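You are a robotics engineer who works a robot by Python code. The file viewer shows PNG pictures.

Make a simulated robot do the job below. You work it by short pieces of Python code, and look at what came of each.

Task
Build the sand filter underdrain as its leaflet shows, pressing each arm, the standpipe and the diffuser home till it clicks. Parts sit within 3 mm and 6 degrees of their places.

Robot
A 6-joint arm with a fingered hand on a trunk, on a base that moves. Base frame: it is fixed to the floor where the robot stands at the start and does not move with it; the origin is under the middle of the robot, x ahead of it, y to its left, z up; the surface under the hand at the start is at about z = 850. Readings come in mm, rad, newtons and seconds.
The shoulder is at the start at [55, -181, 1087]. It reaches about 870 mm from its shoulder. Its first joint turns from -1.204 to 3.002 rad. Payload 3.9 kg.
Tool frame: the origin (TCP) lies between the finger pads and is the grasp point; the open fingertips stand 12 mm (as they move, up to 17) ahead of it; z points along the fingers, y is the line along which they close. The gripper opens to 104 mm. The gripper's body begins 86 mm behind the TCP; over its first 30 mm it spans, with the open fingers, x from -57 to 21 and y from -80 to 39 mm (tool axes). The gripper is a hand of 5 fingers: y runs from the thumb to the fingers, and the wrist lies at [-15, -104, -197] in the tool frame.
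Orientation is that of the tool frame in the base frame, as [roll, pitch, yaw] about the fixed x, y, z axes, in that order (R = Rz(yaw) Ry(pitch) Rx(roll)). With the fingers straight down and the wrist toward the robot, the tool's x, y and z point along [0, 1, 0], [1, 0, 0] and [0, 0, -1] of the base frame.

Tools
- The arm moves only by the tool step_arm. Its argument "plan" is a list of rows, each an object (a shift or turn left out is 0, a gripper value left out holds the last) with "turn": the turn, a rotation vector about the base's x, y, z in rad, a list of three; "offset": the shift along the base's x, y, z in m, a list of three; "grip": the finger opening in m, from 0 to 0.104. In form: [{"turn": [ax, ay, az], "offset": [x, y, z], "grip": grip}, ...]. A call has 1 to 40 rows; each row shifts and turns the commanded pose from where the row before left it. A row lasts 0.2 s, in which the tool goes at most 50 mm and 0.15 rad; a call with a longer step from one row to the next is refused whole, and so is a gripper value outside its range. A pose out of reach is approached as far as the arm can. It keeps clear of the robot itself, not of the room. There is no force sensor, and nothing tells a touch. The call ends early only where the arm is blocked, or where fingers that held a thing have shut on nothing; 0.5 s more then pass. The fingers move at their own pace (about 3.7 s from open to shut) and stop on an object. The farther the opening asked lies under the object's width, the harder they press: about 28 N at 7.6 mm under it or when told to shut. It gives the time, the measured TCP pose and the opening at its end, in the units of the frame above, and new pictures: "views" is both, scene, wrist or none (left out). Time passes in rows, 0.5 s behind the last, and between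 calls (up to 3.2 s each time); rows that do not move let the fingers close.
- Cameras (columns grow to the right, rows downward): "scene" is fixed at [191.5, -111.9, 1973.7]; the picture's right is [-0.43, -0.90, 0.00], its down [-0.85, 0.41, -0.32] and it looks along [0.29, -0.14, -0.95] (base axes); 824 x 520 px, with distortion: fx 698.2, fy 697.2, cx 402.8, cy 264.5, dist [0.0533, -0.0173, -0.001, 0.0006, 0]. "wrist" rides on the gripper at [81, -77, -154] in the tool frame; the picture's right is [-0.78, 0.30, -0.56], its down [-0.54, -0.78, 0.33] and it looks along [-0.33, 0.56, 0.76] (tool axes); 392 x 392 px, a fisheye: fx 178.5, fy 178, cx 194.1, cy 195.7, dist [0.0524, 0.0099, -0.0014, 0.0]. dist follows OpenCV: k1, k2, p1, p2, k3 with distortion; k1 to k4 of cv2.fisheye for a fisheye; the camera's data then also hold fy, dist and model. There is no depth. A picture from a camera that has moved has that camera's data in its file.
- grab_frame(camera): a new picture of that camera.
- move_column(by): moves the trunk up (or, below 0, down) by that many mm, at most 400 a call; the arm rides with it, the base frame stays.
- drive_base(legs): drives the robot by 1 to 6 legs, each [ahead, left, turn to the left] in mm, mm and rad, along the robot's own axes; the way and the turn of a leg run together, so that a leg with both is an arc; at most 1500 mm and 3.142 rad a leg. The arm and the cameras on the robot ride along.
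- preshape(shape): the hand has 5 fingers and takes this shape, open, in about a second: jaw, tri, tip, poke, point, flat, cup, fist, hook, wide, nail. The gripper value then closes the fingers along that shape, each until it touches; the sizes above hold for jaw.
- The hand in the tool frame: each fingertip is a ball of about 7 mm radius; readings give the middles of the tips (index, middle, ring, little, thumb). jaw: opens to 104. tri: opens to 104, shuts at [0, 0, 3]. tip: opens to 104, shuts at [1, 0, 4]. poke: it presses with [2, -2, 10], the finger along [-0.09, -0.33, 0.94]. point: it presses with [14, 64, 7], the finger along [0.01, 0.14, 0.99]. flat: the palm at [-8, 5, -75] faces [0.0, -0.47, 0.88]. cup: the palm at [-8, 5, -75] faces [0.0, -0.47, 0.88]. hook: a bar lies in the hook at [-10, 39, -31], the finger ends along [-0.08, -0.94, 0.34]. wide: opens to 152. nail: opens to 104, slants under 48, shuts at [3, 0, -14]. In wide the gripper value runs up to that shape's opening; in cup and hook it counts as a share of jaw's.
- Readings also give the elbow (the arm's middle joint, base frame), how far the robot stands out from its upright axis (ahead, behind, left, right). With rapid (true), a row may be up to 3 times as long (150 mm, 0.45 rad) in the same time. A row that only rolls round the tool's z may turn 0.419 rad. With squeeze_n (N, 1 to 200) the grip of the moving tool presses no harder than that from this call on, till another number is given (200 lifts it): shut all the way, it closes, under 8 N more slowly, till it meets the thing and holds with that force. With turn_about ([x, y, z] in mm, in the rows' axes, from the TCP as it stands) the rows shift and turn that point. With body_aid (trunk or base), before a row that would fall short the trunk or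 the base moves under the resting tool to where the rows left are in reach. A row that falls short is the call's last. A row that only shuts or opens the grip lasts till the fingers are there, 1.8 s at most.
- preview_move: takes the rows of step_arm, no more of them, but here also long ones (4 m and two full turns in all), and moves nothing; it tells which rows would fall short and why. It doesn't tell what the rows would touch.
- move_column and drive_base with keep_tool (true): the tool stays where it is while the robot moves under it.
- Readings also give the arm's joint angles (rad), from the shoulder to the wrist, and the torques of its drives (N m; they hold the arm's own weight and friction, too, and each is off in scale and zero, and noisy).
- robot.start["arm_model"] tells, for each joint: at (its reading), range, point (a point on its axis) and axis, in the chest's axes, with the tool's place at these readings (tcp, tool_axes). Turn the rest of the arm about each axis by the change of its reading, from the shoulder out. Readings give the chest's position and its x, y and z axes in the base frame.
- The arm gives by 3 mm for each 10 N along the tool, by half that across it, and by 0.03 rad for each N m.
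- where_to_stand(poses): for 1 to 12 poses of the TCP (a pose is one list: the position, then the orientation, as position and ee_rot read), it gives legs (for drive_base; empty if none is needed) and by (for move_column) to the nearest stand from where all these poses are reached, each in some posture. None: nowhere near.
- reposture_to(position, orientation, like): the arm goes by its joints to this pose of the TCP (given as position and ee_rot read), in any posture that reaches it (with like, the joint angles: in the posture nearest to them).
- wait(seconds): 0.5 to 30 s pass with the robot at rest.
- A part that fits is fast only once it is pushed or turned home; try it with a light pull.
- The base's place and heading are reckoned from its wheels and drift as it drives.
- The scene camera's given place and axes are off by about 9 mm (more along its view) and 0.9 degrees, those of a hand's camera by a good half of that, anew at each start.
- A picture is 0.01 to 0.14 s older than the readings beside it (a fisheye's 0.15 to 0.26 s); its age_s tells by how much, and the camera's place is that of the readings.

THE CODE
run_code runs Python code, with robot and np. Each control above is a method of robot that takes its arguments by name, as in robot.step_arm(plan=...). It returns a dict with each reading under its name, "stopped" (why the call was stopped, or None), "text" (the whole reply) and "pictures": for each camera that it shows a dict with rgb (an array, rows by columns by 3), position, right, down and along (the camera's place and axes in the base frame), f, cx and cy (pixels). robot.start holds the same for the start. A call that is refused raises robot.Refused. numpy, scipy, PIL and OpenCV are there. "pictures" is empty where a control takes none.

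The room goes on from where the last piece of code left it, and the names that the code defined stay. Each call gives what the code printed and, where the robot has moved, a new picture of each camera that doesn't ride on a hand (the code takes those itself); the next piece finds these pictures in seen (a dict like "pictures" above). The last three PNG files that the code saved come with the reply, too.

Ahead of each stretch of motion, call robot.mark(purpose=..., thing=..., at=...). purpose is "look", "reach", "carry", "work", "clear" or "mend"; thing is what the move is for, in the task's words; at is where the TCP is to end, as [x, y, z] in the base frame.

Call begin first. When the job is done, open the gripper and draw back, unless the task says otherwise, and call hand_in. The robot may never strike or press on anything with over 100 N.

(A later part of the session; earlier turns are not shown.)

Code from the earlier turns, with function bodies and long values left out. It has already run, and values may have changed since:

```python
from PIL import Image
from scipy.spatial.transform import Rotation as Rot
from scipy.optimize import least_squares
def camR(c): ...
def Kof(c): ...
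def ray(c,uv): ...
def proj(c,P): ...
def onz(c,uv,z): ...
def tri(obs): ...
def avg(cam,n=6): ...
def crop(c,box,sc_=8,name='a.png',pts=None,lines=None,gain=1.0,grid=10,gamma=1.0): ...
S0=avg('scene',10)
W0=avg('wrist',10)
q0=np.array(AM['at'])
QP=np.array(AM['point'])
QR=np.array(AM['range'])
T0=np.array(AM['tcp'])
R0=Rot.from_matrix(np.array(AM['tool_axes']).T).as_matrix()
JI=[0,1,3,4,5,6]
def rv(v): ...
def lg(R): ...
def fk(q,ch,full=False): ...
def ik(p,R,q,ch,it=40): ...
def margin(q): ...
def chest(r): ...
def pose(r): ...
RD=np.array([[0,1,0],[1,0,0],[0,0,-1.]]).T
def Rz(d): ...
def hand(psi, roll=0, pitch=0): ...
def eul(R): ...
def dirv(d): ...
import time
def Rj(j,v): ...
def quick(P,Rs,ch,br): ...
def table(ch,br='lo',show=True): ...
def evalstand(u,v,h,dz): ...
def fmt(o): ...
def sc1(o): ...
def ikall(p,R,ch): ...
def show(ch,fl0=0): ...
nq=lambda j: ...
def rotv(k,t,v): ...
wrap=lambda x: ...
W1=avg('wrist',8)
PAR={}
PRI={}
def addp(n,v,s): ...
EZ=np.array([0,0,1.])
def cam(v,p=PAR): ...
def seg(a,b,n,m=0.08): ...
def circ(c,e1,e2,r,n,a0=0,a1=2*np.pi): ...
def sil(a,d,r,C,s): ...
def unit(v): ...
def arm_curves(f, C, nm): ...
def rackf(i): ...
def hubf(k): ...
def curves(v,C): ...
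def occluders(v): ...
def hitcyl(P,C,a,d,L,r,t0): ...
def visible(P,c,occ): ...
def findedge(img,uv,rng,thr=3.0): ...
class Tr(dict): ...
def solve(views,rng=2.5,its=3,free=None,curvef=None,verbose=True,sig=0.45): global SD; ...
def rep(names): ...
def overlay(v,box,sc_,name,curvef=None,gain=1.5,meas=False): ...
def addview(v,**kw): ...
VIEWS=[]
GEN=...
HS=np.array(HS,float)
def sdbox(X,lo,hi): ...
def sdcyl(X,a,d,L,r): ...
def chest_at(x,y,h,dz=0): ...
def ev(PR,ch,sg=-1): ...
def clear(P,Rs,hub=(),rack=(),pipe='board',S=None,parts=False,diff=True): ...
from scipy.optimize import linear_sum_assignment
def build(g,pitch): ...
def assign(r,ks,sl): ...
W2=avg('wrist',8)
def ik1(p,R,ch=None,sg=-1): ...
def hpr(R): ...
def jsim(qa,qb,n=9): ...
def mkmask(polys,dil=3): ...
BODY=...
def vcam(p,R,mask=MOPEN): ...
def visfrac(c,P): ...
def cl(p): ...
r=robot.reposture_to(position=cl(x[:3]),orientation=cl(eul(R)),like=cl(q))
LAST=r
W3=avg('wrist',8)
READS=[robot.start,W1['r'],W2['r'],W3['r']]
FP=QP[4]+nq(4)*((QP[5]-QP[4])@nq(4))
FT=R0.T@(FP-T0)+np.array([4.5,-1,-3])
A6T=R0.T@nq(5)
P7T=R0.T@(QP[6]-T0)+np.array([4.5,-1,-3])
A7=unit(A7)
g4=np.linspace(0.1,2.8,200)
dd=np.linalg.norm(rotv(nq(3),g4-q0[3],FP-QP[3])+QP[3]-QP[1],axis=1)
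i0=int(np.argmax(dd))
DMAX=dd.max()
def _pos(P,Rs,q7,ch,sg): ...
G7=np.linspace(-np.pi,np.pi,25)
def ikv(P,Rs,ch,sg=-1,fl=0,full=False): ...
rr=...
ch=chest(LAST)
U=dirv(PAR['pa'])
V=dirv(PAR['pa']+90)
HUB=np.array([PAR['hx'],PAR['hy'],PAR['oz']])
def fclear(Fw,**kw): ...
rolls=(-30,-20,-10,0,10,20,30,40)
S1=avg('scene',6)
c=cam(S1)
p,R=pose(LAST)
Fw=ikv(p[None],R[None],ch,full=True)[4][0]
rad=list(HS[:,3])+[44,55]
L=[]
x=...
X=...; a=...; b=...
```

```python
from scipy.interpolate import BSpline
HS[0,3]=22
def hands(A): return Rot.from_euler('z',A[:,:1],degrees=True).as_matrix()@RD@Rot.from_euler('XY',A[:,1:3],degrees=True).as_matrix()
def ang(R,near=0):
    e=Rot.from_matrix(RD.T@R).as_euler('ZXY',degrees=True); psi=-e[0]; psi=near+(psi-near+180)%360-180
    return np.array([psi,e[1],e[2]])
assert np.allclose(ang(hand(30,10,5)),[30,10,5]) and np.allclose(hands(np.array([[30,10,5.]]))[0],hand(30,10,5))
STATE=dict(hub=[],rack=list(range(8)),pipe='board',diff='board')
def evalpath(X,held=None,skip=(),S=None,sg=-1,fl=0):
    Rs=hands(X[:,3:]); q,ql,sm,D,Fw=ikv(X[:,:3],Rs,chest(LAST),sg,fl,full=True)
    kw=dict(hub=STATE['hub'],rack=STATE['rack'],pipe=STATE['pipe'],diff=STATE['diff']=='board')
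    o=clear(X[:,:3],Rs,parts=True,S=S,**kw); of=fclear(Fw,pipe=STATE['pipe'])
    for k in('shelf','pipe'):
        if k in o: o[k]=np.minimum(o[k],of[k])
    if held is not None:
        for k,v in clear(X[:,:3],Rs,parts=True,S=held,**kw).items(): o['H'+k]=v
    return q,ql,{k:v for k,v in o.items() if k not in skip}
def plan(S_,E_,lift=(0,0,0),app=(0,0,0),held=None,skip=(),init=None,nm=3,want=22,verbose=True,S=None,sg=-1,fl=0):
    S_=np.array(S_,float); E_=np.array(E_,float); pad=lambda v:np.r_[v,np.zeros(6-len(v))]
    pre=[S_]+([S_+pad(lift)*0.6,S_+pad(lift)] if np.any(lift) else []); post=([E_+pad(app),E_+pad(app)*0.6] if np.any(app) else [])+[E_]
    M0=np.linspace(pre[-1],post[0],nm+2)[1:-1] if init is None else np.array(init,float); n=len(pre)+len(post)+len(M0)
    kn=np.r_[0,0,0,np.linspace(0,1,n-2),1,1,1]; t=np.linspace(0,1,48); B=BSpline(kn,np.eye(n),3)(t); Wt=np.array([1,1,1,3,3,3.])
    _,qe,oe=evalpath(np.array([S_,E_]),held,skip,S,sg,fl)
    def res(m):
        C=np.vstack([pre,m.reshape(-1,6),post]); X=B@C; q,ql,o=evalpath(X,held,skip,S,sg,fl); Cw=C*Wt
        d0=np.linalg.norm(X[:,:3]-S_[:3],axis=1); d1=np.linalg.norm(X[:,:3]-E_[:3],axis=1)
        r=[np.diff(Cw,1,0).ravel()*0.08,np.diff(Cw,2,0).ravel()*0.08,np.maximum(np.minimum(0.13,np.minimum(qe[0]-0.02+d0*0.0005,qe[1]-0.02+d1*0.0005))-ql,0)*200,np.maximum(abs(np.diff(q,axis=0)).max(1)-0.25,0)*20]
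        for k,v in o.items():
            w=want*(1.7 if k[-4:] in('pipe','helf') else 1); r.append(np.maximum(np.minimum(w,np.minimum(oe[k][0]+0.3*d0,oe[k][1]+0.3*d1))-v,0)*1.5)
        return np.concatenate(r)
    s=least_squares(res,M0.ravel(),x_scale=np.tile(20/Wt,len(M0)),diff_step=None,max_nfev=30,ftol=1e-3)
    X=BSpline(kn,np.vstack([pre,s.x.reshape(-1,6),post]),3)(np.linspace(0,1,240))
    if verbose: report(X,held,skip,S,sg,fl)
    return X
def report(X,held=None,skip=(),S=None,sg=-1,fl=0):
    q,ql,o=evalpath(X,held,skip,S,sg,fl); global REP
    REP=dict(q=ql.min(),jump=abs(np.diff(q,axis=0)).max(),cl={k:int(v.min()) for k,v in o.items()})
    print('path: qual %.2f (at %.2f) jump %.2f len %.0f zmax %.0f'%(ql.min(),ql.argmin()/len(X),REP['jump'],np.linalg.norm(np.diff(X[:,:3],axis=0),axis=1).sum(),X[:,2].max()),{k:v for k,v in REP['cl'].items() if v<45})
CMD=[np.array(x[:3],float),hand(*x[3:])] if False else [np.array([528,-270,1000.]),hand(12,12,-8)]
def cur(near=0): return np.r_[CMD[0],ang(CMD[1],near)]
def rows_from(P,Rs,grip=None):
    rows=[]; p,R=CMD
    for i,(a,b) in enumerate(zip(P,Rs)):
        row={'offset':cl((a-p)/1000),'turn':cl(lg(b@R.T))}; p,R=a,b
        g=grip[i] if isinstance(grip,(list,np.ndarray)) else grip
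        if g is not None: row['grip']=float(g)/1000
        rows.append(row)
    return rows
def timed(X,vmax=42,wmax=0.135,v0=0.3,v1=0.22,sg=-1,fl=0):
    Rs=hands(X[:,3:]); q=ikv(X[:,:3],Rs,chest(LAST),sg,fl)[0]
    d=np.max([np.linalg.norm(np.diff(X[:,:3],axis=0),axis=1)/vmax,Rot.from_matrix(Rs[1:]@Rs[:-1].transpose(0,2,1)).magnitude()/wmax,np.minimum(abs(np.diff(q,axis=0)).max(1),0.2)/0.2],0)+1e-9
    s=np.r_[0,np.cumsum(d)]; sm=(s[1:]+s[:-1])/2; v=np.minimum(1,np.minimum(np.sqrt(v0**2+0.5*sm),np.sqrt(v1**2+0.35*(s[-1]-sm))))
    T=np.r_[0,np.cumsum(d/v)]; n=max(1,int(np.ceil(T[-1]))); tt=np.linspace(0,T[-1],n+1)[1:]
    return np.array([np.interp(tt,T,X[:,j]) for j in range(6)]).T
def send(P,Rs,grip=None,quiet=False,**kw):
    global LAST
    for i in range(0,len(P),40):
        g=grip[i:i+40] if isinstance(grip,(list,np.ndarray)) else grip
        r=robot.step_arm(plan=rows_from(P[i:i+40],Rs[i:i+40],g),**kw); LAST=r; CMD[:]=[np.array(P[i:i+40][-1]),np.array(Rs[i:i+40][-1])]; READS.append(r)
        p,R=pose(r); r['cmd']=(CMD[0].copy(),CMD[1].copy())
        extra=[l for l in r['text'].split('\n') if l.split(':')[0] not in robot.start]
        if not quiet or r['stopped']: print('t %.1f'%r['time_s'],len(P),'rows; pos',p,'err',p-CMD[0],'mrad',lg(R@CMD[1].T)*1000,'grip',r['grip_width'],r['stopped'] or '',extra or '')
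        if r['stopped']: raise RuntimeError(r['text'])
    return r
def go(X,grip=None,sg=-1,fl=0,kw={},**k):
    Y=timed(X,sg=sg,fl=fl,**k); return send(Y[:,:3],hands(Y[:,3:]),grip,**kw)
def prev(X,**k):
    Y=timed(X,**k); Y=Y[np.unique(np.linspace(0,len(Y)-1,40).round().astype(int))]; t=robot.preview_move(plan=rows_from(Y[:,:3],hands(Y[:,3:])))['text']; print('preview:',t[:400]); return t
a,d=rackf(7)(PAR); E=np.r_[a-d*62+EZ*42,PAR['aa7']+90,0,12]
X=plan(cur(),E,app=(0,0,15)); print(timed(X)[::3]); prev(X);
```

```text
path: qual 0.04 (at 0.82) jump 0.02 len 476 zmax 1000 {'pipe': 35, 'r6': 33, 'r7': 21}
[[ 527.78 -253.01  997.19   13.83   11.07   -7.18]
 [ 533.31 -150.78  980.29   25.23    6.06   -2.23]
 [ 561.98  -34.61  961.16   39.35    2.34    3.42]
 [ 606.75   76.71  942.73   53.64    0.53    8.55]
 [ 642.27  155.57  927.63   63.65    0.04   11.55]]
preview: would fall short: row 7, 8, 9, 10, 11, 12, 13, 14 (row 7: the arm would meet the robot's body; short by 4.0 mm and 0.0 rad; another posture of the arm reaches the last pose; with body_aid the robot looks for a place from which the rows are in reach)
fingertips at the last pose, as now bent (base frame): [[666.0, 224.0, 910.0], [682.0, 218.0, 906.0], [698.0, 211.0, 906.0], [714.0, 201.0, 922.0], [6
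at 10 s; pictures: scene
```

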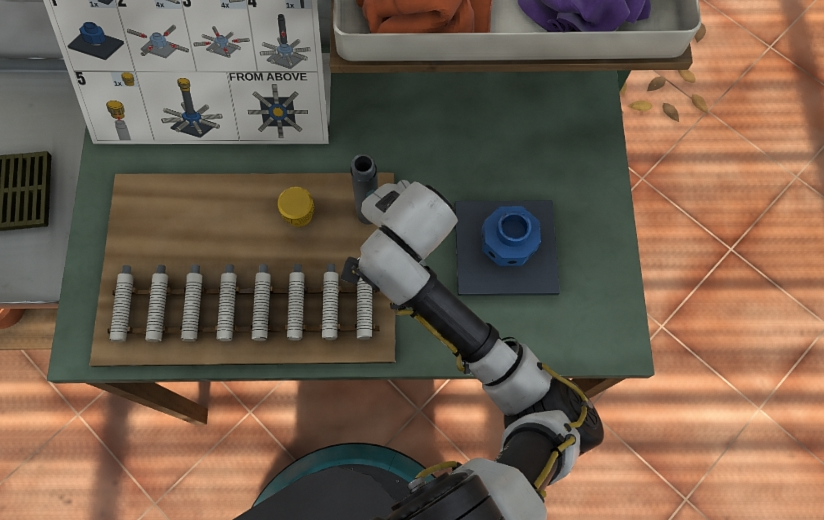

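```python
import re
Y=timed(X); print(ikv(Y[:,:3],hands(Y[:,3:]),ch)[0][[4,5,6,7,13]])
qc=np.array(LAST['joint angles'])
for q1 in (-0.1,0.1,0.25,0.4,0.55,0.7,0.85,1.0):
    qa=np.array([q1,0.45,0,1.5,0.4,-1.4,-0.2]); qb=qa.copy(); qb[1]=-0.39
    Q=np.vstack([np.linspace(qc,qa,11)[1:],np.linspace(qa,qb,29)[1:]]); F=[fk(q,ch) for q in Q]
    t=robot.preview_move(plan=rows_from([f[0]+f[1]@np.array([-4.5,1,3]) for f in F],[f[1] for f in F]))['text']
    m=re.search(r'row (\d+): ([^;]*);([^;]*)',t); print(q1,(Q[int(m.group(1))-1][:2],m.group(2),m.group(3)) if m else t[:80])
```

```text
[[ 0.11  0.03 -0.    2.16  0.25 -1.73 -0.31]
 [ 0.15 -0.08 -0.    2.09  0.22 -1.72 -0.41]
 [ 0.2  -0.17 -0.    2.    0.2  -1.71 -0.49]
 [ 0.25 -0.24 -0.    1.89  0.2  -1.69 -0.56]
 [ 0.67 -0.36 -0.    1.06  0.32 -1.45 -0.77]]
-0.1 (array([-0.1,  0. ]), "the arm would meet the robot's body", ' short by 9.0 mm and 0.017 rad')
0.1 (array([ 0.1 , -0.09]), "the arm would meet the robot's body", ' short by 6.0 mm and 0.017 rad')
0.25 (array([ 0.25, -0.18]), "the arm would meet the robot's body", ' short by 9.0 mm and 0.017 rad')
0.4 (array([ 0.4 , -0.21]), "the arm would meet the robot's body", ' short by 12.0 mm and 0.017 rad')
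0.55 (array([ 0.55, -0.27]), "the arm would meet the robot's body", ' short by 19.0 mm and 0.035 rad')
0.7 (array([ 0.7, -0.3]), "the arm would meet the robot's body", ' short by 12.0 mm and 0.017 rad')
0.85 (array([ 0.85, -0.33]), "the arm would meet the robot's body", ' short by 6.0 mm and 0.017 rad')
1.0 (array([ 1.  , -0.36]), "the arm would meet the robot's body", ' short by 6.0 mm and 0.017 rad')
at 10 s; pictures: scene
```

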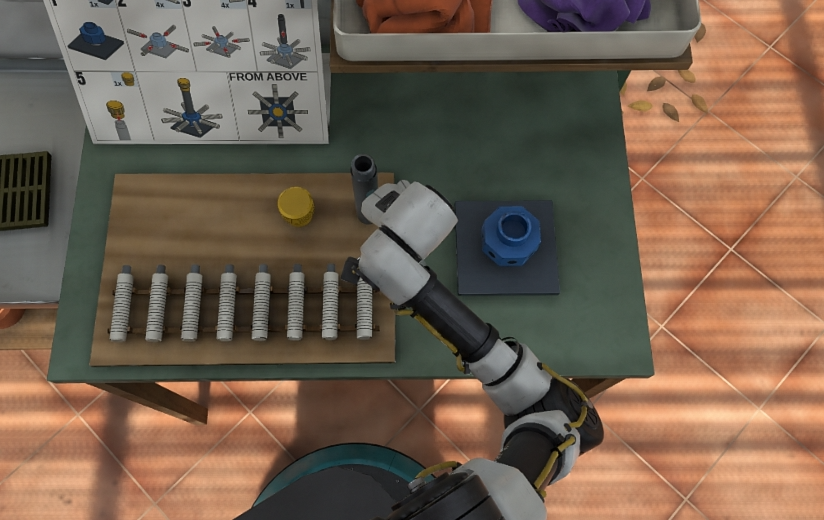

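```python
_ikv0=ikv
def ikv(P,Rs,ch,sg=-1,fl=0,full=False):
    o=list(_ikv0(P,Rs,ch,sg,fl,full)); q=o[0]
    o[1]=np.minimum(o[1],1.5*(q[:,1]-np.interp(q[:,0],[-0.1,0.1,0.25,0.4,0.55,0.7,0.85,1.0],[0.035,-0.065,-0.135,-0.17,-0.21,-0.26,-0.305,-0.34])))
    return o
rr_=(-30,-24,-18,-12,-6,0,8)
for pitch in (0,12):
  for i in range(8):
    p=rackf(i)(PAR)[0]-U*62; Rs=np.array([hand(65,r_,pitch) for r_ in rr_])
    print('B',pitch,i,np.minimum(*[ikv(np.array([p+EZ*z]*len(rr_)),Rs,ch)[1] for z in(0,40)]))
for g,gd,o_,pts in (('B',62,90,(0,12)),('A',42,-90,(4,10))):
  for pitch in pts:
    for k in range(8):
        if g=='A' and k not in (0,1,3): continue
        STATE['hub']=[(k+1)%8,(k-1)%8] if k%2 else []; s_=''
        for r_ in (-36,-30,-24,-16,-8,0,8,16,22,28,40,46):
            Xs=np.array([np.r_[HUB-dirv(-25+45*k)*(45+gd+e),-25+o_+45*k,r_,pitch] for e in(-4,22)]); q,ql,o=evalpath(Xs); o={a:v.min() for a,v in o.items() if a!='hub'}; m=min(o,key=o.get)
            if ql.min()>0.04: s_+=' | r%d q%.2f %s %d'%(r_,ql.min(),m,o[m])
        print(g,pitch,k,s_)
STATE['hub']=[]
```

```text
B 0 0 [0.26 0.26 0.28 0.32 0.37 0.43 0.42]
B 0 1 [0.4  0.42 0.45 0.48 0.46 0.46 0.3 ]
B 0 2 [0.54 0.57 0.51 0.44 0.36 0.27 0.15]
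B 0 3 [ 0.42  0.36  0.29  0.22  0.15  0.07 -0.02]
B 0 4 [ 0.24  0.18  0.11  0.04 -0.02 -0.09 -0.18]
B 0 5 [ 0.07  0.01 -0.05 -0.11 -0.17 -0.23 -0.29]
B 0 6 [-0.06 -0.12 -0.18 -0.23 -0.28 -0.31 -0.35]
B 0 7 [-0.16 -0.22 -0.26 -0.3  -0.33 -0.34 -0.34]
B 12 0 [0.33 0.32 0.33 0.36 0.39 0.44 0.35]
B 12 1 [0.43 0.44 0.46 0.5  0.52 0.39 0.22]
B 12 2 [0.54 0.56 0.59 0.52 0.41 0.29 0.15]
B 12 3 [0.56 0.51 0.45 0.39 0.32 0.26 0.16]
B 12 4 [0.4  0.34 0.29 0.23 0.16 0.09 0.  ]
B 12 5 [ 0.25  0.19  0.13  0.06  0.01 -0.05 -0.11]
B 12 6 [ 0.1   0.05 -0.   -0.05 -0.09 -0.13 -0.16]
B 12 7 [ 0.01 -0.04 -0.08 -0.11 -0.13 -0.15 -0.15]
B 0 0  | r-36 q0.06 table 29 | r46 q0.24 table 26
B 0 1  | r0 q0.11 h0 10
B 0 2  | r22 q0.08 table 32 | r28 q0.10 table 30
B 0 3  | r22 q0.05 h2 4 | r28 q0.16 h2 0 | r40 q0.23 h2 -8 | r46 q0.19 h2 -14
B 0 4  | r8 q0.07 shelf 1 | r16 q0.08 shelf -5 | r22 q0.08 shelf -8 | r28 q0.07 shelf -9
B 0 5  | r-36 q0.48 pipe -1 | r-30 q0.53 pipe -11 | r-24 q0.58 pipe -22 | r-16 q0.64 pipe -33 | r-8 q0.60 pipe -17 | r0 q0.54 pipe 4 | r8 q0.49 h4 7 | r16 q0.45 h4 6 | r22 q0.43 h4 4 | r28 q0.40 h4 0 | r40 q0.16 h4 -8
B 0 6  | r-36 q0.27 table 29 | r-30 q0.26 table 30 | r-24 q0.33 table 32 | r-16 q0.40 table 34 | r-8 q0.45 table 37 | r0 q0.43 table 39 | r8 q0.42 table 36 | r16 q0.42 table 33 | r22 q0.43 table 32 | r28 q0.36 table 30 | r40 q0.20 pipe 12 | r46 q0.15 pipe 5
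B 0 7  | r-36 q0.08 h0 4 | r22 q0.18 h6 4 | r28 q0.28 h6 0 | r40 q0.18 h6 -8 | r46 q0.05 h6 -14
B 12 0  | r-36 q0.10 table 29 | r-30 q0.16 table 30 | r-24 q0.11 table 32 | r40 q0.19 table 25 | r46 q0.20 table 24
B 12 1  | r8 q0.14 h0 5 | r16 q0.05 h0 1
B 12 2  | r16 q0.09 table 31 | r22 q0.22 table 30 | r28 q0.18 table 28
B 12 3  | r16 q0.19 h2 1 | r22 q0.30 h2 -2 | r28 q0.22 h2 -7 | r40 q0.08 h2 -17
B 12 4  | r-16 q0.11 pipe -14 | r-8 q0.19 pipe 1 | r0 q0.25 shelf 15 | r8 q0.31 shelf 5 | r16 q0.35 shelf -1 | r22 q0.36 shelf -3 | r28 q0.36 shelf -3 | r40 q0.31 shelf 2 | r46 q0.25 shelf 9
B 12 5  | r-36 q0.49 h6 -2 | r-30 q0.53 h6 3 | r-24 q0.58 pipe -1 | r-16 q0.59 pipe -9 | r-8 q0.56 pipe 2 | r0 q0.51 h4 6 | r8 q0.47 h4 5 | r16 q0.44 h4 1 | r22 q0.42 h4 -2 | r28 q0.40 h4 -7 | r40 q0.38 h4 -17 | r46 q0.23 h4 -21
B 12 6  | r-36 q0.17 table 29 | r-30 q0.11 table 30 | r-24 q0.11 table 32 | r-16 q0.22 table 34 | r-8 q0.34 table 37 | r0 q0.31 table 37 | r8 q0.30 table 34 | r16 q0.32 table 31 | r22 q0.34 table 30 | r28 q0.36 table 28 | r40 q0.32 table 25 | r46 q0.23 table 24
B 12 7  | r-36 q0.09 h0 -2 | r22 q0.15 h6 -2 | r28 q0.24 h6 -7 | r40 q0.24 h6 -17 | r46 q0.09 h6 -21
A 4 0  | r-36 q0.06 table 29 | r-30 q0.05 table 30 | r8 q0.18 table 35
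A 4 1  | r-36 q0.46 h0 -4 | r-30 q0.41 h0 1 | r-24 q0.35 h0 7 | r-16 q0.19 h0 10
A 4 3  | r-24 q0.08 h2 7 | r-16 q0.13 h2 10 | r-8 q0.12 h2 14 | r0 q0.14 h2 19 | r8 q0.18 h4 18 | r16 q0.23 h4 12 | r22 q0.16 h4 8 | r28 q0.07 h4 4
A 10 0  | r-36 q0.13 table 29 | r-30 q0.12 table 30 | r-24 q0.10 table 32 | r-16 q0.08 table 34 | r-8 q0.07 table 37 | r0 q0.11 table 37 | r8 q0.25 table 34
A 10 1  | r-36 q0.41 h0 -2 | r-30 q0.36 h0 3 | r-24 q0.29 h0 8
A 10 3  | r-8 q0.08 h2 15 | r0 q0.11 h4 20 | r8 q0.10 h4 20
at 10 s; pictures: none, as the robot has not moved
```

```python
def evalpath(X,held=None,skip=(),S=None,sg=-1,fl=0):
    ch=CHO or chest(LAST); Rs=hands(X[:,3:]); q,ql,sm,D,Fw=ikv(X[:,:3],Rs,ch,sg,fl,full=True)
    kw=dict(hub=STATE['hub'],rack=STATE['rack'],pipe=STATE['pipe'],diff=STATE['diff']=='board')
    o=clear(X[:,:3],Rs,parts=True,S=S,**kw)
    fd=rotv(nq(0),q[:,0]-q0[0],rotv(nq(1),q[:,1]-q0[1],rotv(nq(3),q[:,3]-q0[3],nq(4))))@ch[1].T
    M=np.zeros((len(X),3,3)); M[:,:,0]=-fd
    of=clear(Fw,M,S=np.array([[0,0,0,38.],[40,0,0,36],[80,0,0,36],[120,0,0,34],[160,0,0,36],[200,0,0,38]]),parts=True,pipe=STATE['pipe'])
    for k in('shelf','pipe'):
        if k in o: o[k]=np.minimum(o[k],of[k])
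    if held is not None:
        for k,v in clear(X[:,:3],Rs,parts=True,S=held,**kw).items(): o['H'+k]=v
    return q,ql,{k:v for k,v in o.items() if k not in skip}
CHO=None
def prev(X,**k):
    Y=timed(X,**k); Y=Y[np.unique(np.linspace(0,len(Y)-1,40).round().astype(int))]; t=robot.preview_move(plan=rows_from(Y[:,:3],hands(Y[:,3:])))['text'].split('\n')[0]; print('preview:',t[:300]); return 'row ' not in t
a,d=rackf(0)(PAR); E=np.r_[a-d*45+EZ*42,PAR['aa0']-90,0,10]
X=plan(cur(),E,app=(0,0,10)); print(timed(X)[::3]); ok=prev(X)
c=cam(S0); print([(a-onz(c,[uv],PAR['az']-z)[0])@d for uv,z in (((373,324),4),((373,328),4),((339.7,286),4),((339.7,290),4))])
assert ok and REP['q']>0.04
robot.mark(purpose='reach',thing='arm',at=cl(a-d*45))
r=go(X,grip=42); print(r['fingertips'],r['joint angles'])
W4=avg('wrist',8); W4['r']=r
crop(W4,(0,0,392,392),3,'b.png',gain=1.4,grid=50,pts=proj(cam(W4),pose(r)[0]+np.array(r['fingertips'])@pose(r)[1].T));
```

```text
path: qual -0.15 (at 1.00) jump 0.02 len 121 zmax 1000 {'pipe': 41, 'r0': 21, 'r1': 33}
[[ 527.3  -268.12  998.09    8.82   11.7    -7.55]
 [ 523.15 -256.94  986.77  -10.04    9.91   -4.86]
 [ 518.31 -243.9   973.53  -32.03    7.82   -1.74]
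 [ 513.44 -230.8   960.16  -54.13    5.73    1.41]
 [ 508.55 -217.64  946.58  -76.34    3.62    4.57]
 [ 503.68 -204.52  932.56  -98.47    1.52    7.72]
 [ 500.47 -195.9   920.93 -113.03    0.14    9.79]]
preview: would fall short: row 13, 14, 15, 16, 17, 18, 19, 20 (row 13: the arm would meet the robot's body; short by 7.0 mm and 0.14 rad; no clear posture reaches the last pose from here; it does with the base 71.0 mm ahead and 71.0 to the left; it does with the tool turned by [0.087, -0.244, 0.035] rad abou
[np.float64(85.33965786777807), np.float64(91.99656482661388), np.float64(20.202481427756375), np.float64(27.106124201723464)]
Traceback (most recent call last):
  File "code28", line 20, in <module>
    assert ok and REP['q']>0.04
           ^^^^^^^^^^^^^^^^^^^^
AssertionError
at 10 s; pictures: scene
```

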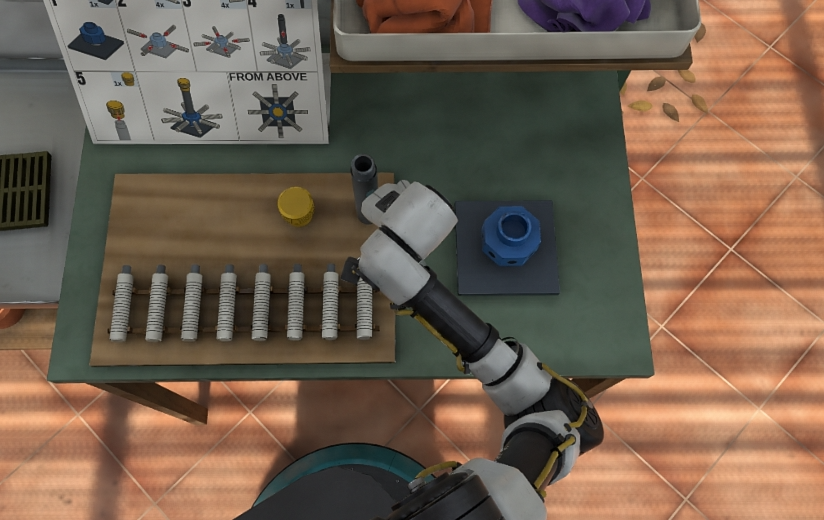

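```python
rr_=(0,8,14,20,26,32)
for i in (0,1):
  for pitch in (0,6,12,18):
    p=rackf(i)(PAR)[0]-U*44; Rs=np.array([hand(-115,r_,pitch) for r_ in rr_])
    print('A',i,pitch,*[ikv(np.array([p+EZ*z]*len(rr_)),Rs,ch)[1] for z in(0,30)],ikv(np.array([p]*len(rr_)),Rs,ch)[0][3])
```

```text
A 0 0 [-0.    0.02  0.01  0.01  0.03  0.06] [-0.04 -0.06 -0.07 -0.08 -0.07 -0.03] [ 0.12  0.03 -0.    1.74 -0.25 -2.    2.01]
A 0 6 [-0.08 -0.04  0.01  0.06  0.1   0.14] [-0.08 -0.03  0.01 -0.    0.01  0.04] [ 0.07 -0.01 -0.    1.78 -0.32 -1.92  2.06]
A 0 12 [-0.17 -0.13 -0.09 -0.03  0.04  0.12] [-0.17 -0.12 -0.08 -0.02  0.06  0.12] [ 0.02 -0.04 -0.    1.82 -0.41 -1.83  2.1 ]
A 0 18 [-0.25 -0.22 -0.18 -0.13 -0.07  0.02] [-0.26 -0.22 -0.18 -0.12 -0.05  0.04] [-0.03 -0.09 -0.    1.84 -0.49 -1.73  2.16]
A 1 0 [-0.11 -0.08 -0.04 -0.    0.05  0.07] [-0.12 -0.08 -0.04 -0.04 -0.04 -0.03] [ 0.2  -0.11 -0.    1.62 -0.39 -1.96  2.01]
A 1 6 [-0.18 -0.16 -0.13 -0.09 -0.04  0.02] [-0.19 -0.16 -0.13 -0.09 -0.03  0.03] [ 0.15 -0.15 -0.    1.67 -0.47 -1.88  2.06]
A 1 12 [-0.26 -0.25 -0.23 -0.19 -0.14 -0.09] [-0.28 -0.26 -0.23 -0.19 -0.14 -0.07] [ 0.1  -0.19 -0.    1.7  -0.55 -1.79  2.1 ]
A 1 18 [-0.35 -0.34 -0.32 -0.29 -0.25 -0.19] [-0.37 -0.35 -0.33 -0.29 -0.25 -0.19] [ 0.05 -0.23 -0.    1.73 -0.64 -1.69  2.16]
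at 10 s; pictures: none, as the robot has not moved
```

```python
RR={'B':(0,-8,-16,-24),'A':(0,8,16,24)}; HR=(-24,-16,-8,0,8,16,22,28)
def build2(g,pitch,slots=range(8),ks=(1,3,5,7)):
    gd=68 if g=='B' else 44; o_=90 if g=='B' else -90; X=[];key=[];pen=[]
    for i in slots:
        for r_ in RR[g]:
            for dz in(0,35): X.append(np.r_[rackf(i)(PAR)[0]-U*gd+EZ*dz,-25+o_,r_,pitch])
            key.append(('r',i,r_)); pen.append(0.25-0.005*abs(r_))
    for k in ks:
        for r_ in HR:
            xs=np.array([np.r_[HUB-dirv(-25+45*k)*(45+gd+e)+EZ*dz,-25+o_+45*k,r_,pitch] for e,dz in((-4,0),(22,8))])
            o=clear(xs[:,:3],hands(xs[:,3:]),hub=[(k+1)%8,(k-1)%8] if k%2 else [],parts=True)
            if min(o['shelf'].min(),o['pipe'].min())>12 and min(v.min() for v in o.values())>2: X+=list(xs); key.append(('h',k,r_)); pen.append(0.25-0.002*abs(r_))
    X=np.array(X); return X[:,:3],hands(X[:,3:]),key,np.array(pen)
B2={k_:build2(*k_,slots=(0,4,5,6,7)) for k_ in [('B',0),('B',7),('B',14),('A',4),('A',12)]}
print({k_:[x[2] for x in b[2] if x[:2]==('h',3)] for k_,b in B2.items()})
def ev2(ch,B2):
    M=np.full((8,8),-1.); I={}
    for k_,(P,Rs,key,pen) in B2.items():
        ql=np.minimum(ikv(P,Rs,ch)[1].reshape(-1,2).min(1),pen); best={}
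        for kk,q_ in zip(key,ql):
            if q_>best.get(kk[:2],(-9,))[0]: best[kk[:2]]=(q_,kk[2])
        for (t,k),(qh,rh) in best.items():
            if t=='h':
                for (t2,i),(qr,rr2) in best.items():
                    if t2=='r' and min(qh,qr)>M[k,i]: M[k,i]=min(qh,qr); I[k,i]=(k_,rr2,rh)
    return M,I
t0=time.time(); res=[]
for u in (40,80,120):
  for v in range(-50,301,50):
    for h in np.arange(-0.1,0.71,0.1):
        b=U*u+V*v; res.append(((u,v,round(float(h),2)),*ev2(chest_at(b[0],b[1],h),B2)))
print(time.time()-t0)
def assign(r,ks,sl):
    M=r[1][np.ix_(ks,sl)]; c=np.exp(-M*25); a,b=linear_sum_assignment(c)
    return round(float(c[a,b].sum()),2),r[0],[(ks[i],sl[j],r[2].get((ks[i],sl[j])),round(float(M[i,j]),2)) for i,j in zip(a,b)]
for ks,sl in (([1,3,5,7],[4,5,6,7]),([1,3,5,7],[0,5,6,7]),([1,3,5],[5,6,7]),([3,5],[6,7]),([3,5],[0,7]),([5],[7]),([3],[0])):
    print(ks,sl)
    for x_ in sorted([assign(r,ks,sl) for r in res],key=lambda x:x[0])[:3]: print('  ',x_)
```

```text
{('B', 0): [-24], ('B', 7): [-24], ('B', 14): [-24], ('A', 4): [-24, -16, -8, 0, 8, 16, 22, 28], ('A', 12): [-24, -16, -8, 0, 8, 16, 22]}
3.02843976020813
[1, 3, 5, 7] [4, 5, 6, 7]
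   (0.22, (40, -50, 0.4), [(1, 6, (('B', 7), -8, -16), 0.1), (3, 4, (('A', 4), 24, 28), 0.09), (5, 5, (('B', 14), 0, 0), 0.25), (7, 7, (('B', 0), -24, 28), 0.13)])
   (0.3, (40, 50, 0.4), [(1, 7, (('B', 14), 0, -8), 0.08), (3, 5, (('A', 4), 16, 28), 0.1), (5, 4, (('B', 7), 0, 0), 0.25), (7, 6, (('A', 4), 24, 8), 0.1)])
   (0.33, (40, 0, 0.4), [(1, 7, (('B', 0), -16, -16), 0.08), (3, 4, (('A', 4), 24, 28), 0.09), (5, 6, (('B', 14), 0, 0), 0.25), (7, 5, (('A', 4), 24, 16), 0.1)])
[1, 3, 5, 7] [0, 5, 6, 7]
   (0.31, (40, 50, 0.4), [(1, 0, (('B', 14), -24, -8), 0.08), (3, 5, (('A', 4), 16, 28), 0.1), (5, 7, (('B', 14), 0, 0), 0.23), (7, 6, (('A', 4), 24, 8), 0.1)])
   (0.53, (40, 0, 0.3), [(1, 7, (('B', 7), -24, -8), 0.1), (3, 0, (('A', 12), 24, 16), 0.04), (5, 6, (('B', 14), -8, 0), 0.21), (7, 5, (('B', 0), -16, 28), 0.15)])
   (0.84, (40, -50, 0.4), [(1, 6, (('B', 7), -8, -16), 0.1), (3, 0, (('A', 12), 24, 22), 0.01), (5, 5, (('B', 14), 0, 0), 0.25), (7, 7, (('B', 0), -24, 28), 0.13)])
[1, 3, 5] [5, 6, 7]
   (0.23, (40, 0, 0.4), [(1, 7, (('B', 0), -16, -16), 0.08), (3, 5, (('A', 4), 24, 28), 0.1), (5, 6, (('B', 14), 0, 0), 0.25)])
   (0.23, (40, 50, 0.4), [(1, 7, (('B', 14), 0, -8), 0.08), (3, 5, (('A', 4), 16, 28), 0.1), (5, 6, (('B', 7), 0, 0), 0.25)])
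   (0.39, (40, -50, 0.5), [(1, 7, (('B', 0), -16, -24), 0.1), (3, 5, (('A', 12), 24, -24), 0.05), (5, 6, (('B', 7), 0, 0), 0.25)])
[3, 5] [6, 7]
   (0.09, (40, 50, 0.4), [(3, 6, (('A', 4), 24, 28), 0.1), (5, 7, (('B', 14), 0, 0), 0.23)])
   (0.56, (40, 100, 0.4), [(3, 6, (('A', 4), 16, 16), 0.02), (5, 7, (('B', 0), -8, 8), 0.18)])
   (0.75, (40, 50, 0.3), [(3, 6, (('A', 4), 24, 22), 0.01), (5, 7, (('B', 14), -8, 0), 0.18)])
[3, 5] [0, 7]
   (0.38, (80, 100, 0.3), [(3, 0, (('A', 12), 24, 16), 0.04), (5, 7, (('B', 14), -16, 0), 0.17)])
   (0.45, (40, 0, 0.3), [(3, 0, (('A', 12), 24, 16), 0.04), (5, 7, (('B', 7), -24, 0), 0.13)])
   (0.47, (80, 150, 0.3), [(3, 0, (('A', 4), 24, 22), 0.03), (5, 7, (('B', 0), -24, 8), 0.12)])
[5] [7]
   (0.0, (40, 0, 0.5), [(5, 7, (('B', 0), 0, 8), 0.23)])
   (0.0, (40, 50, 0.4), [(5, 7, (('B', 14), 0, 0), 0.23)])
   (0.0, (40, 100, 0.3), [(5, 7, (('B', 14), 0, 0), 0.23)])
[3] [0]
   (0.18, (40, -50, 0.3), [(3, 0, (('A', 12), 24, 16), 0.07)])
   (0.18, (120, 150, 0.2), [(3, 0, (('A', 12), 24, 16), 0.07)])
   (0.22, (40, 0, 0.2), [(3, 0, (('A', 12), 24, 0), 0.06)])
at 10 s; pictures: none, as the robot has not moved
```

```python
a,d=rackf(0)(PAR); E=np.r_[a-d*66+EZ*40,PAR['aa0']+90,0,12]
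X=plan(cur(),E,app=(0,0,10)); ok=prev(X)
assert ok and REP['q']>0.04
robot.mark(purpose='reach',thing='arm',at=cl(a-d*66))
r=go(X,grip=40); print(r['fingertips'],r['joint angles'])
W4=avg('wrist',8); W4['r']=r
crop(W4,(0,0,392,392),3,'b.png',gain=1.4,grid=50,pts=proj(cam(W4),pose(r)[0]+np.array(r['fingertips'])@pose(r)[1].T));
```

```text
path: qual 0.30 (at 0.08) jump 0.01 len 134 zmax 1000 {'pipe': 41, 'r0': 19, 'r1': 29}
preview: every row is in reach
Traceback (most recent call last):
  File "code31", line 4, in <module>
    assert ok and REP['q']>0.04
           ^^^^^^^^^^^^^^^^^^^^
AssertionError
at 10 s; pictures: scene
```

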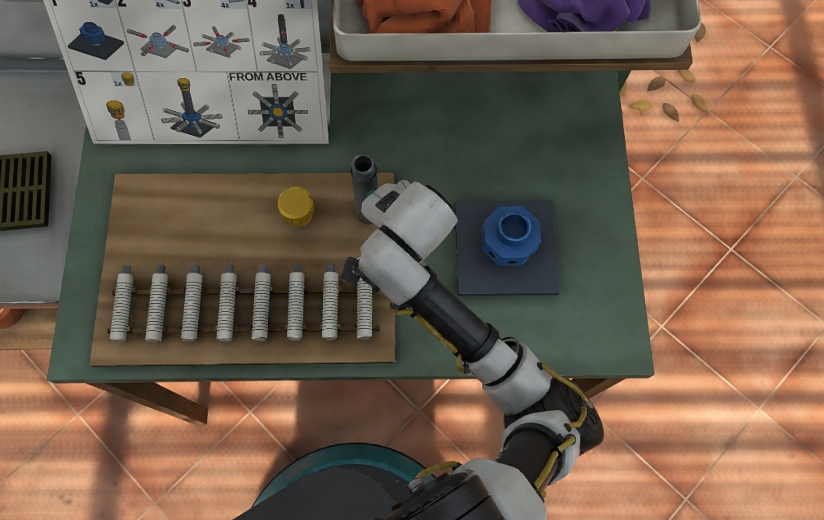

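```python
def prev(X,**k):
    Y=timed(X,**k); Y=Y[np.unique(np.linspace(0,len(Y)-1,40).round().astype(int))]; t=robot.preview_move(plan=rows_from(Y[:,:3],hands(Y[:,3:])))['text'].split('\n')[0]
    ok='every row is in reach' in t
    if not ok: print('preview:',t[:300])
    return ok
robot.mark(purpose='reach',thing='arm',at=cl(a-d*66))
r=go(X,grip=40); print(r['fingertips'],r['joint angles'])
W4=avg('wrist',8); W4['r']=r
print(robot.grab_frame(camera='wrist')['text'], W4['sd'])
crop(W4,(0,0,392,392),3,'b.png',gain=1.4,grid=50,pts=proj(cam(W4),pose(r)[0]+np.array(r['fingertips'])@pose(r)[1].T));
```

```text
t 13.5 11 rows; pos [ 479.8 -186.9  910.4] err [-1.24 -0.6   0.37] mrad [3.78 2.19 1.81] grip 39.9  ["joints allow a turn about the tool's z of: [1.571, -0.698]"]
[[5.9, 26.4, 3.9], [-11.7, 26.6, 2.9], [-25.4, 28.5, -0.7], [-42.0, 30.4, -11.8], [-0.2, -27.8, 3.0]] [-0.049, 0.668, 0.0, 1.937, 1.278, -1.471, -0.702]
taken 1.9397851336300111
at 14 s; pictures: scene, b.png
```

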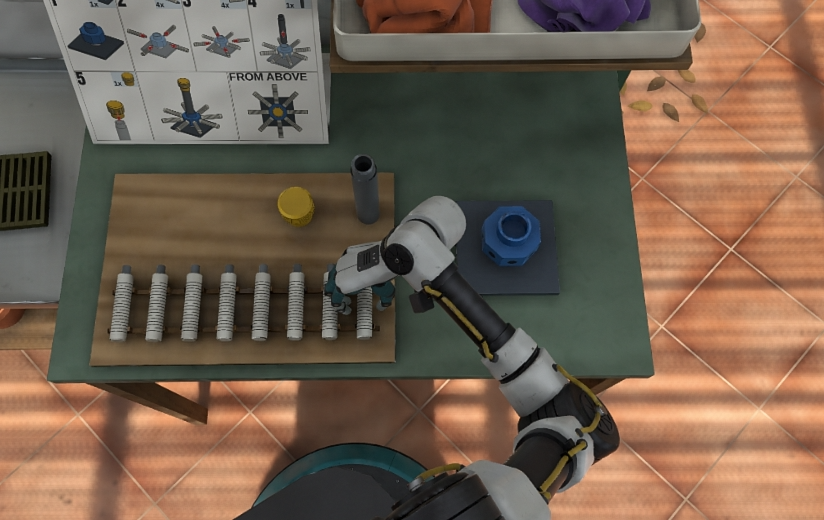

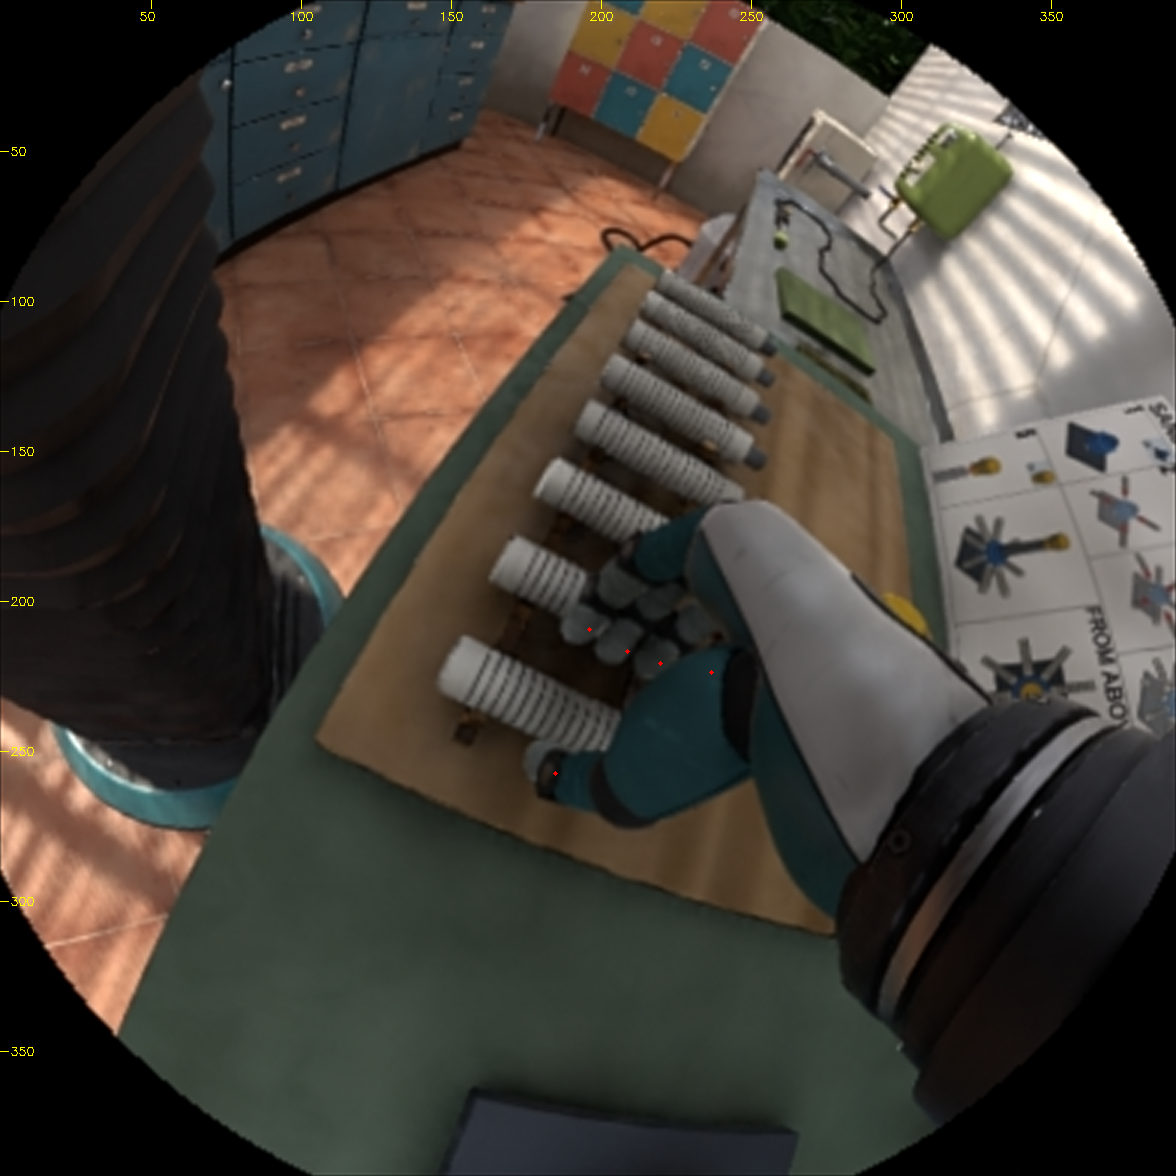

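```python
M40=mkmask([BODY,[(240,166),(209,177),(198,192),(187,205),(188,214),(203,222),(218,226),(243,216)],[(245,214),(228,218),(210,231),(203,250),(183,245),(174,252),(179,266),(210,277),(252,258)]])
addview(W4,mask=M40)
PRI['sbias']=(0,0.05); PRI['wbias']=(0,0.05)
for rng in(6,4,2.5,2): solve(VIEWS,rng,2)
rep(GEN+' g0x g0y g0a ax0 ay0 aa0')
def vrep(vs=None):
    for v in vs or VIEWS:
        if v['model']=='fisheye': print(v['id'],np.array([PAR[f"v{v['id']}t{i}"] for i in range(3)]),np.array([PAR[f"v{v['id']}r{i}"] for i in range(3)])*1000)
vrep()
S2=avg('scene',6); p,R=pose(LAST); tips=p+np.array(LAST['fingertips'])@R.T
crop(S2,(310,230,410,345),11,'a.png',pts=proj(cam(S2),tips),gain=1.6)
crop(W4,(140,160,260,285),10,'b.png',pts=proj(cam(W4),tips),gain=1.8,gamma=0.75);
```

```text
6 1038:0.15 813:0.28 1052:0.26 983:0.25 815:0.17 455:0.53
4 1054:0.12 812:0.20 1048:0.26 983:0.22 822:0.17 484:0.24
2.5 1053:0.12 821:0.21 1026:0.24 983:0.18 821:0.17 480:0.24
2 1053:0.12 818:0.21 1028:0.24 978:0.17 816:0.17 479:0.23
st0 0.66±2.24; st1 -1.62±2.77; st2 -1.29±3.14; sr0 -0.0050±0.0019; sr1 0.0045±0.0020; sr2 -0.0027±0.0034; wt0 -0.60±1.93; wt1 -0.31±1.36; wt2 -0.27±1.71; wr0 -0.0007±0.0021; wr1 -0.0057±0.0015; wr2 -0.0025±0.0027; sbias 0.01±0.04; wbias -0.14±0.03; hx 483.19±1.41; hy -453.24±0.91; pa -24.53±0.26; ha -24.77±0.41; ps 84.38±0.29; pz 857.95±2.43; ap 44.92±0.15; hz1 923.84±2.42; hz0 884.89±2.45; oz 903.87±2.42; or 6.83±0.26; cz 947.99±2.42; cri 20.14±0.18; bx 640.12±1.70; by -46.16±1.28; ba -24.67±0.20; bu 169.32±0.43; bv 244.34±0.57; bz 853.31±2.42; az 874.26±2.35; aL 108.73±0.27; aR 11.92±0.05; sL 16.02±0.21; sR 6.91±0.09; px 638.66±1.45; py -265.37±1.13; pz1 1044.33±2.46; pR 19.66±0.14; pri 12.41±0.17; dx 688.06±1.93; dy -156.31±1.33; dz1 905.26±2.85; dR 28.82±0.32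; g0x -3.23±1.36; g0y -1.33±1.35; g0a 0.0033±0.0017; ax0 535.28±1.36; ay0 -212.89±0.97; aa0 -24.59±0.22
1 [ 0.17 -0.22  0.28] [-0.51 -1.54 -0.4 ]
2 [-0.21  0.22  0.07] [1.87 0.89 0.66]
3 [-0.15 -0.01 -0.09] [-0.54  0.92  1.43]
4 [ 0.05  0.17 -0.6 ] [ 0.1  -0.05 -0.93]
5 [ 0.25 -0.13  0.23] [-0.4  -0.98 -0.67]
at 14 s; pictures: a.png, b.png
```

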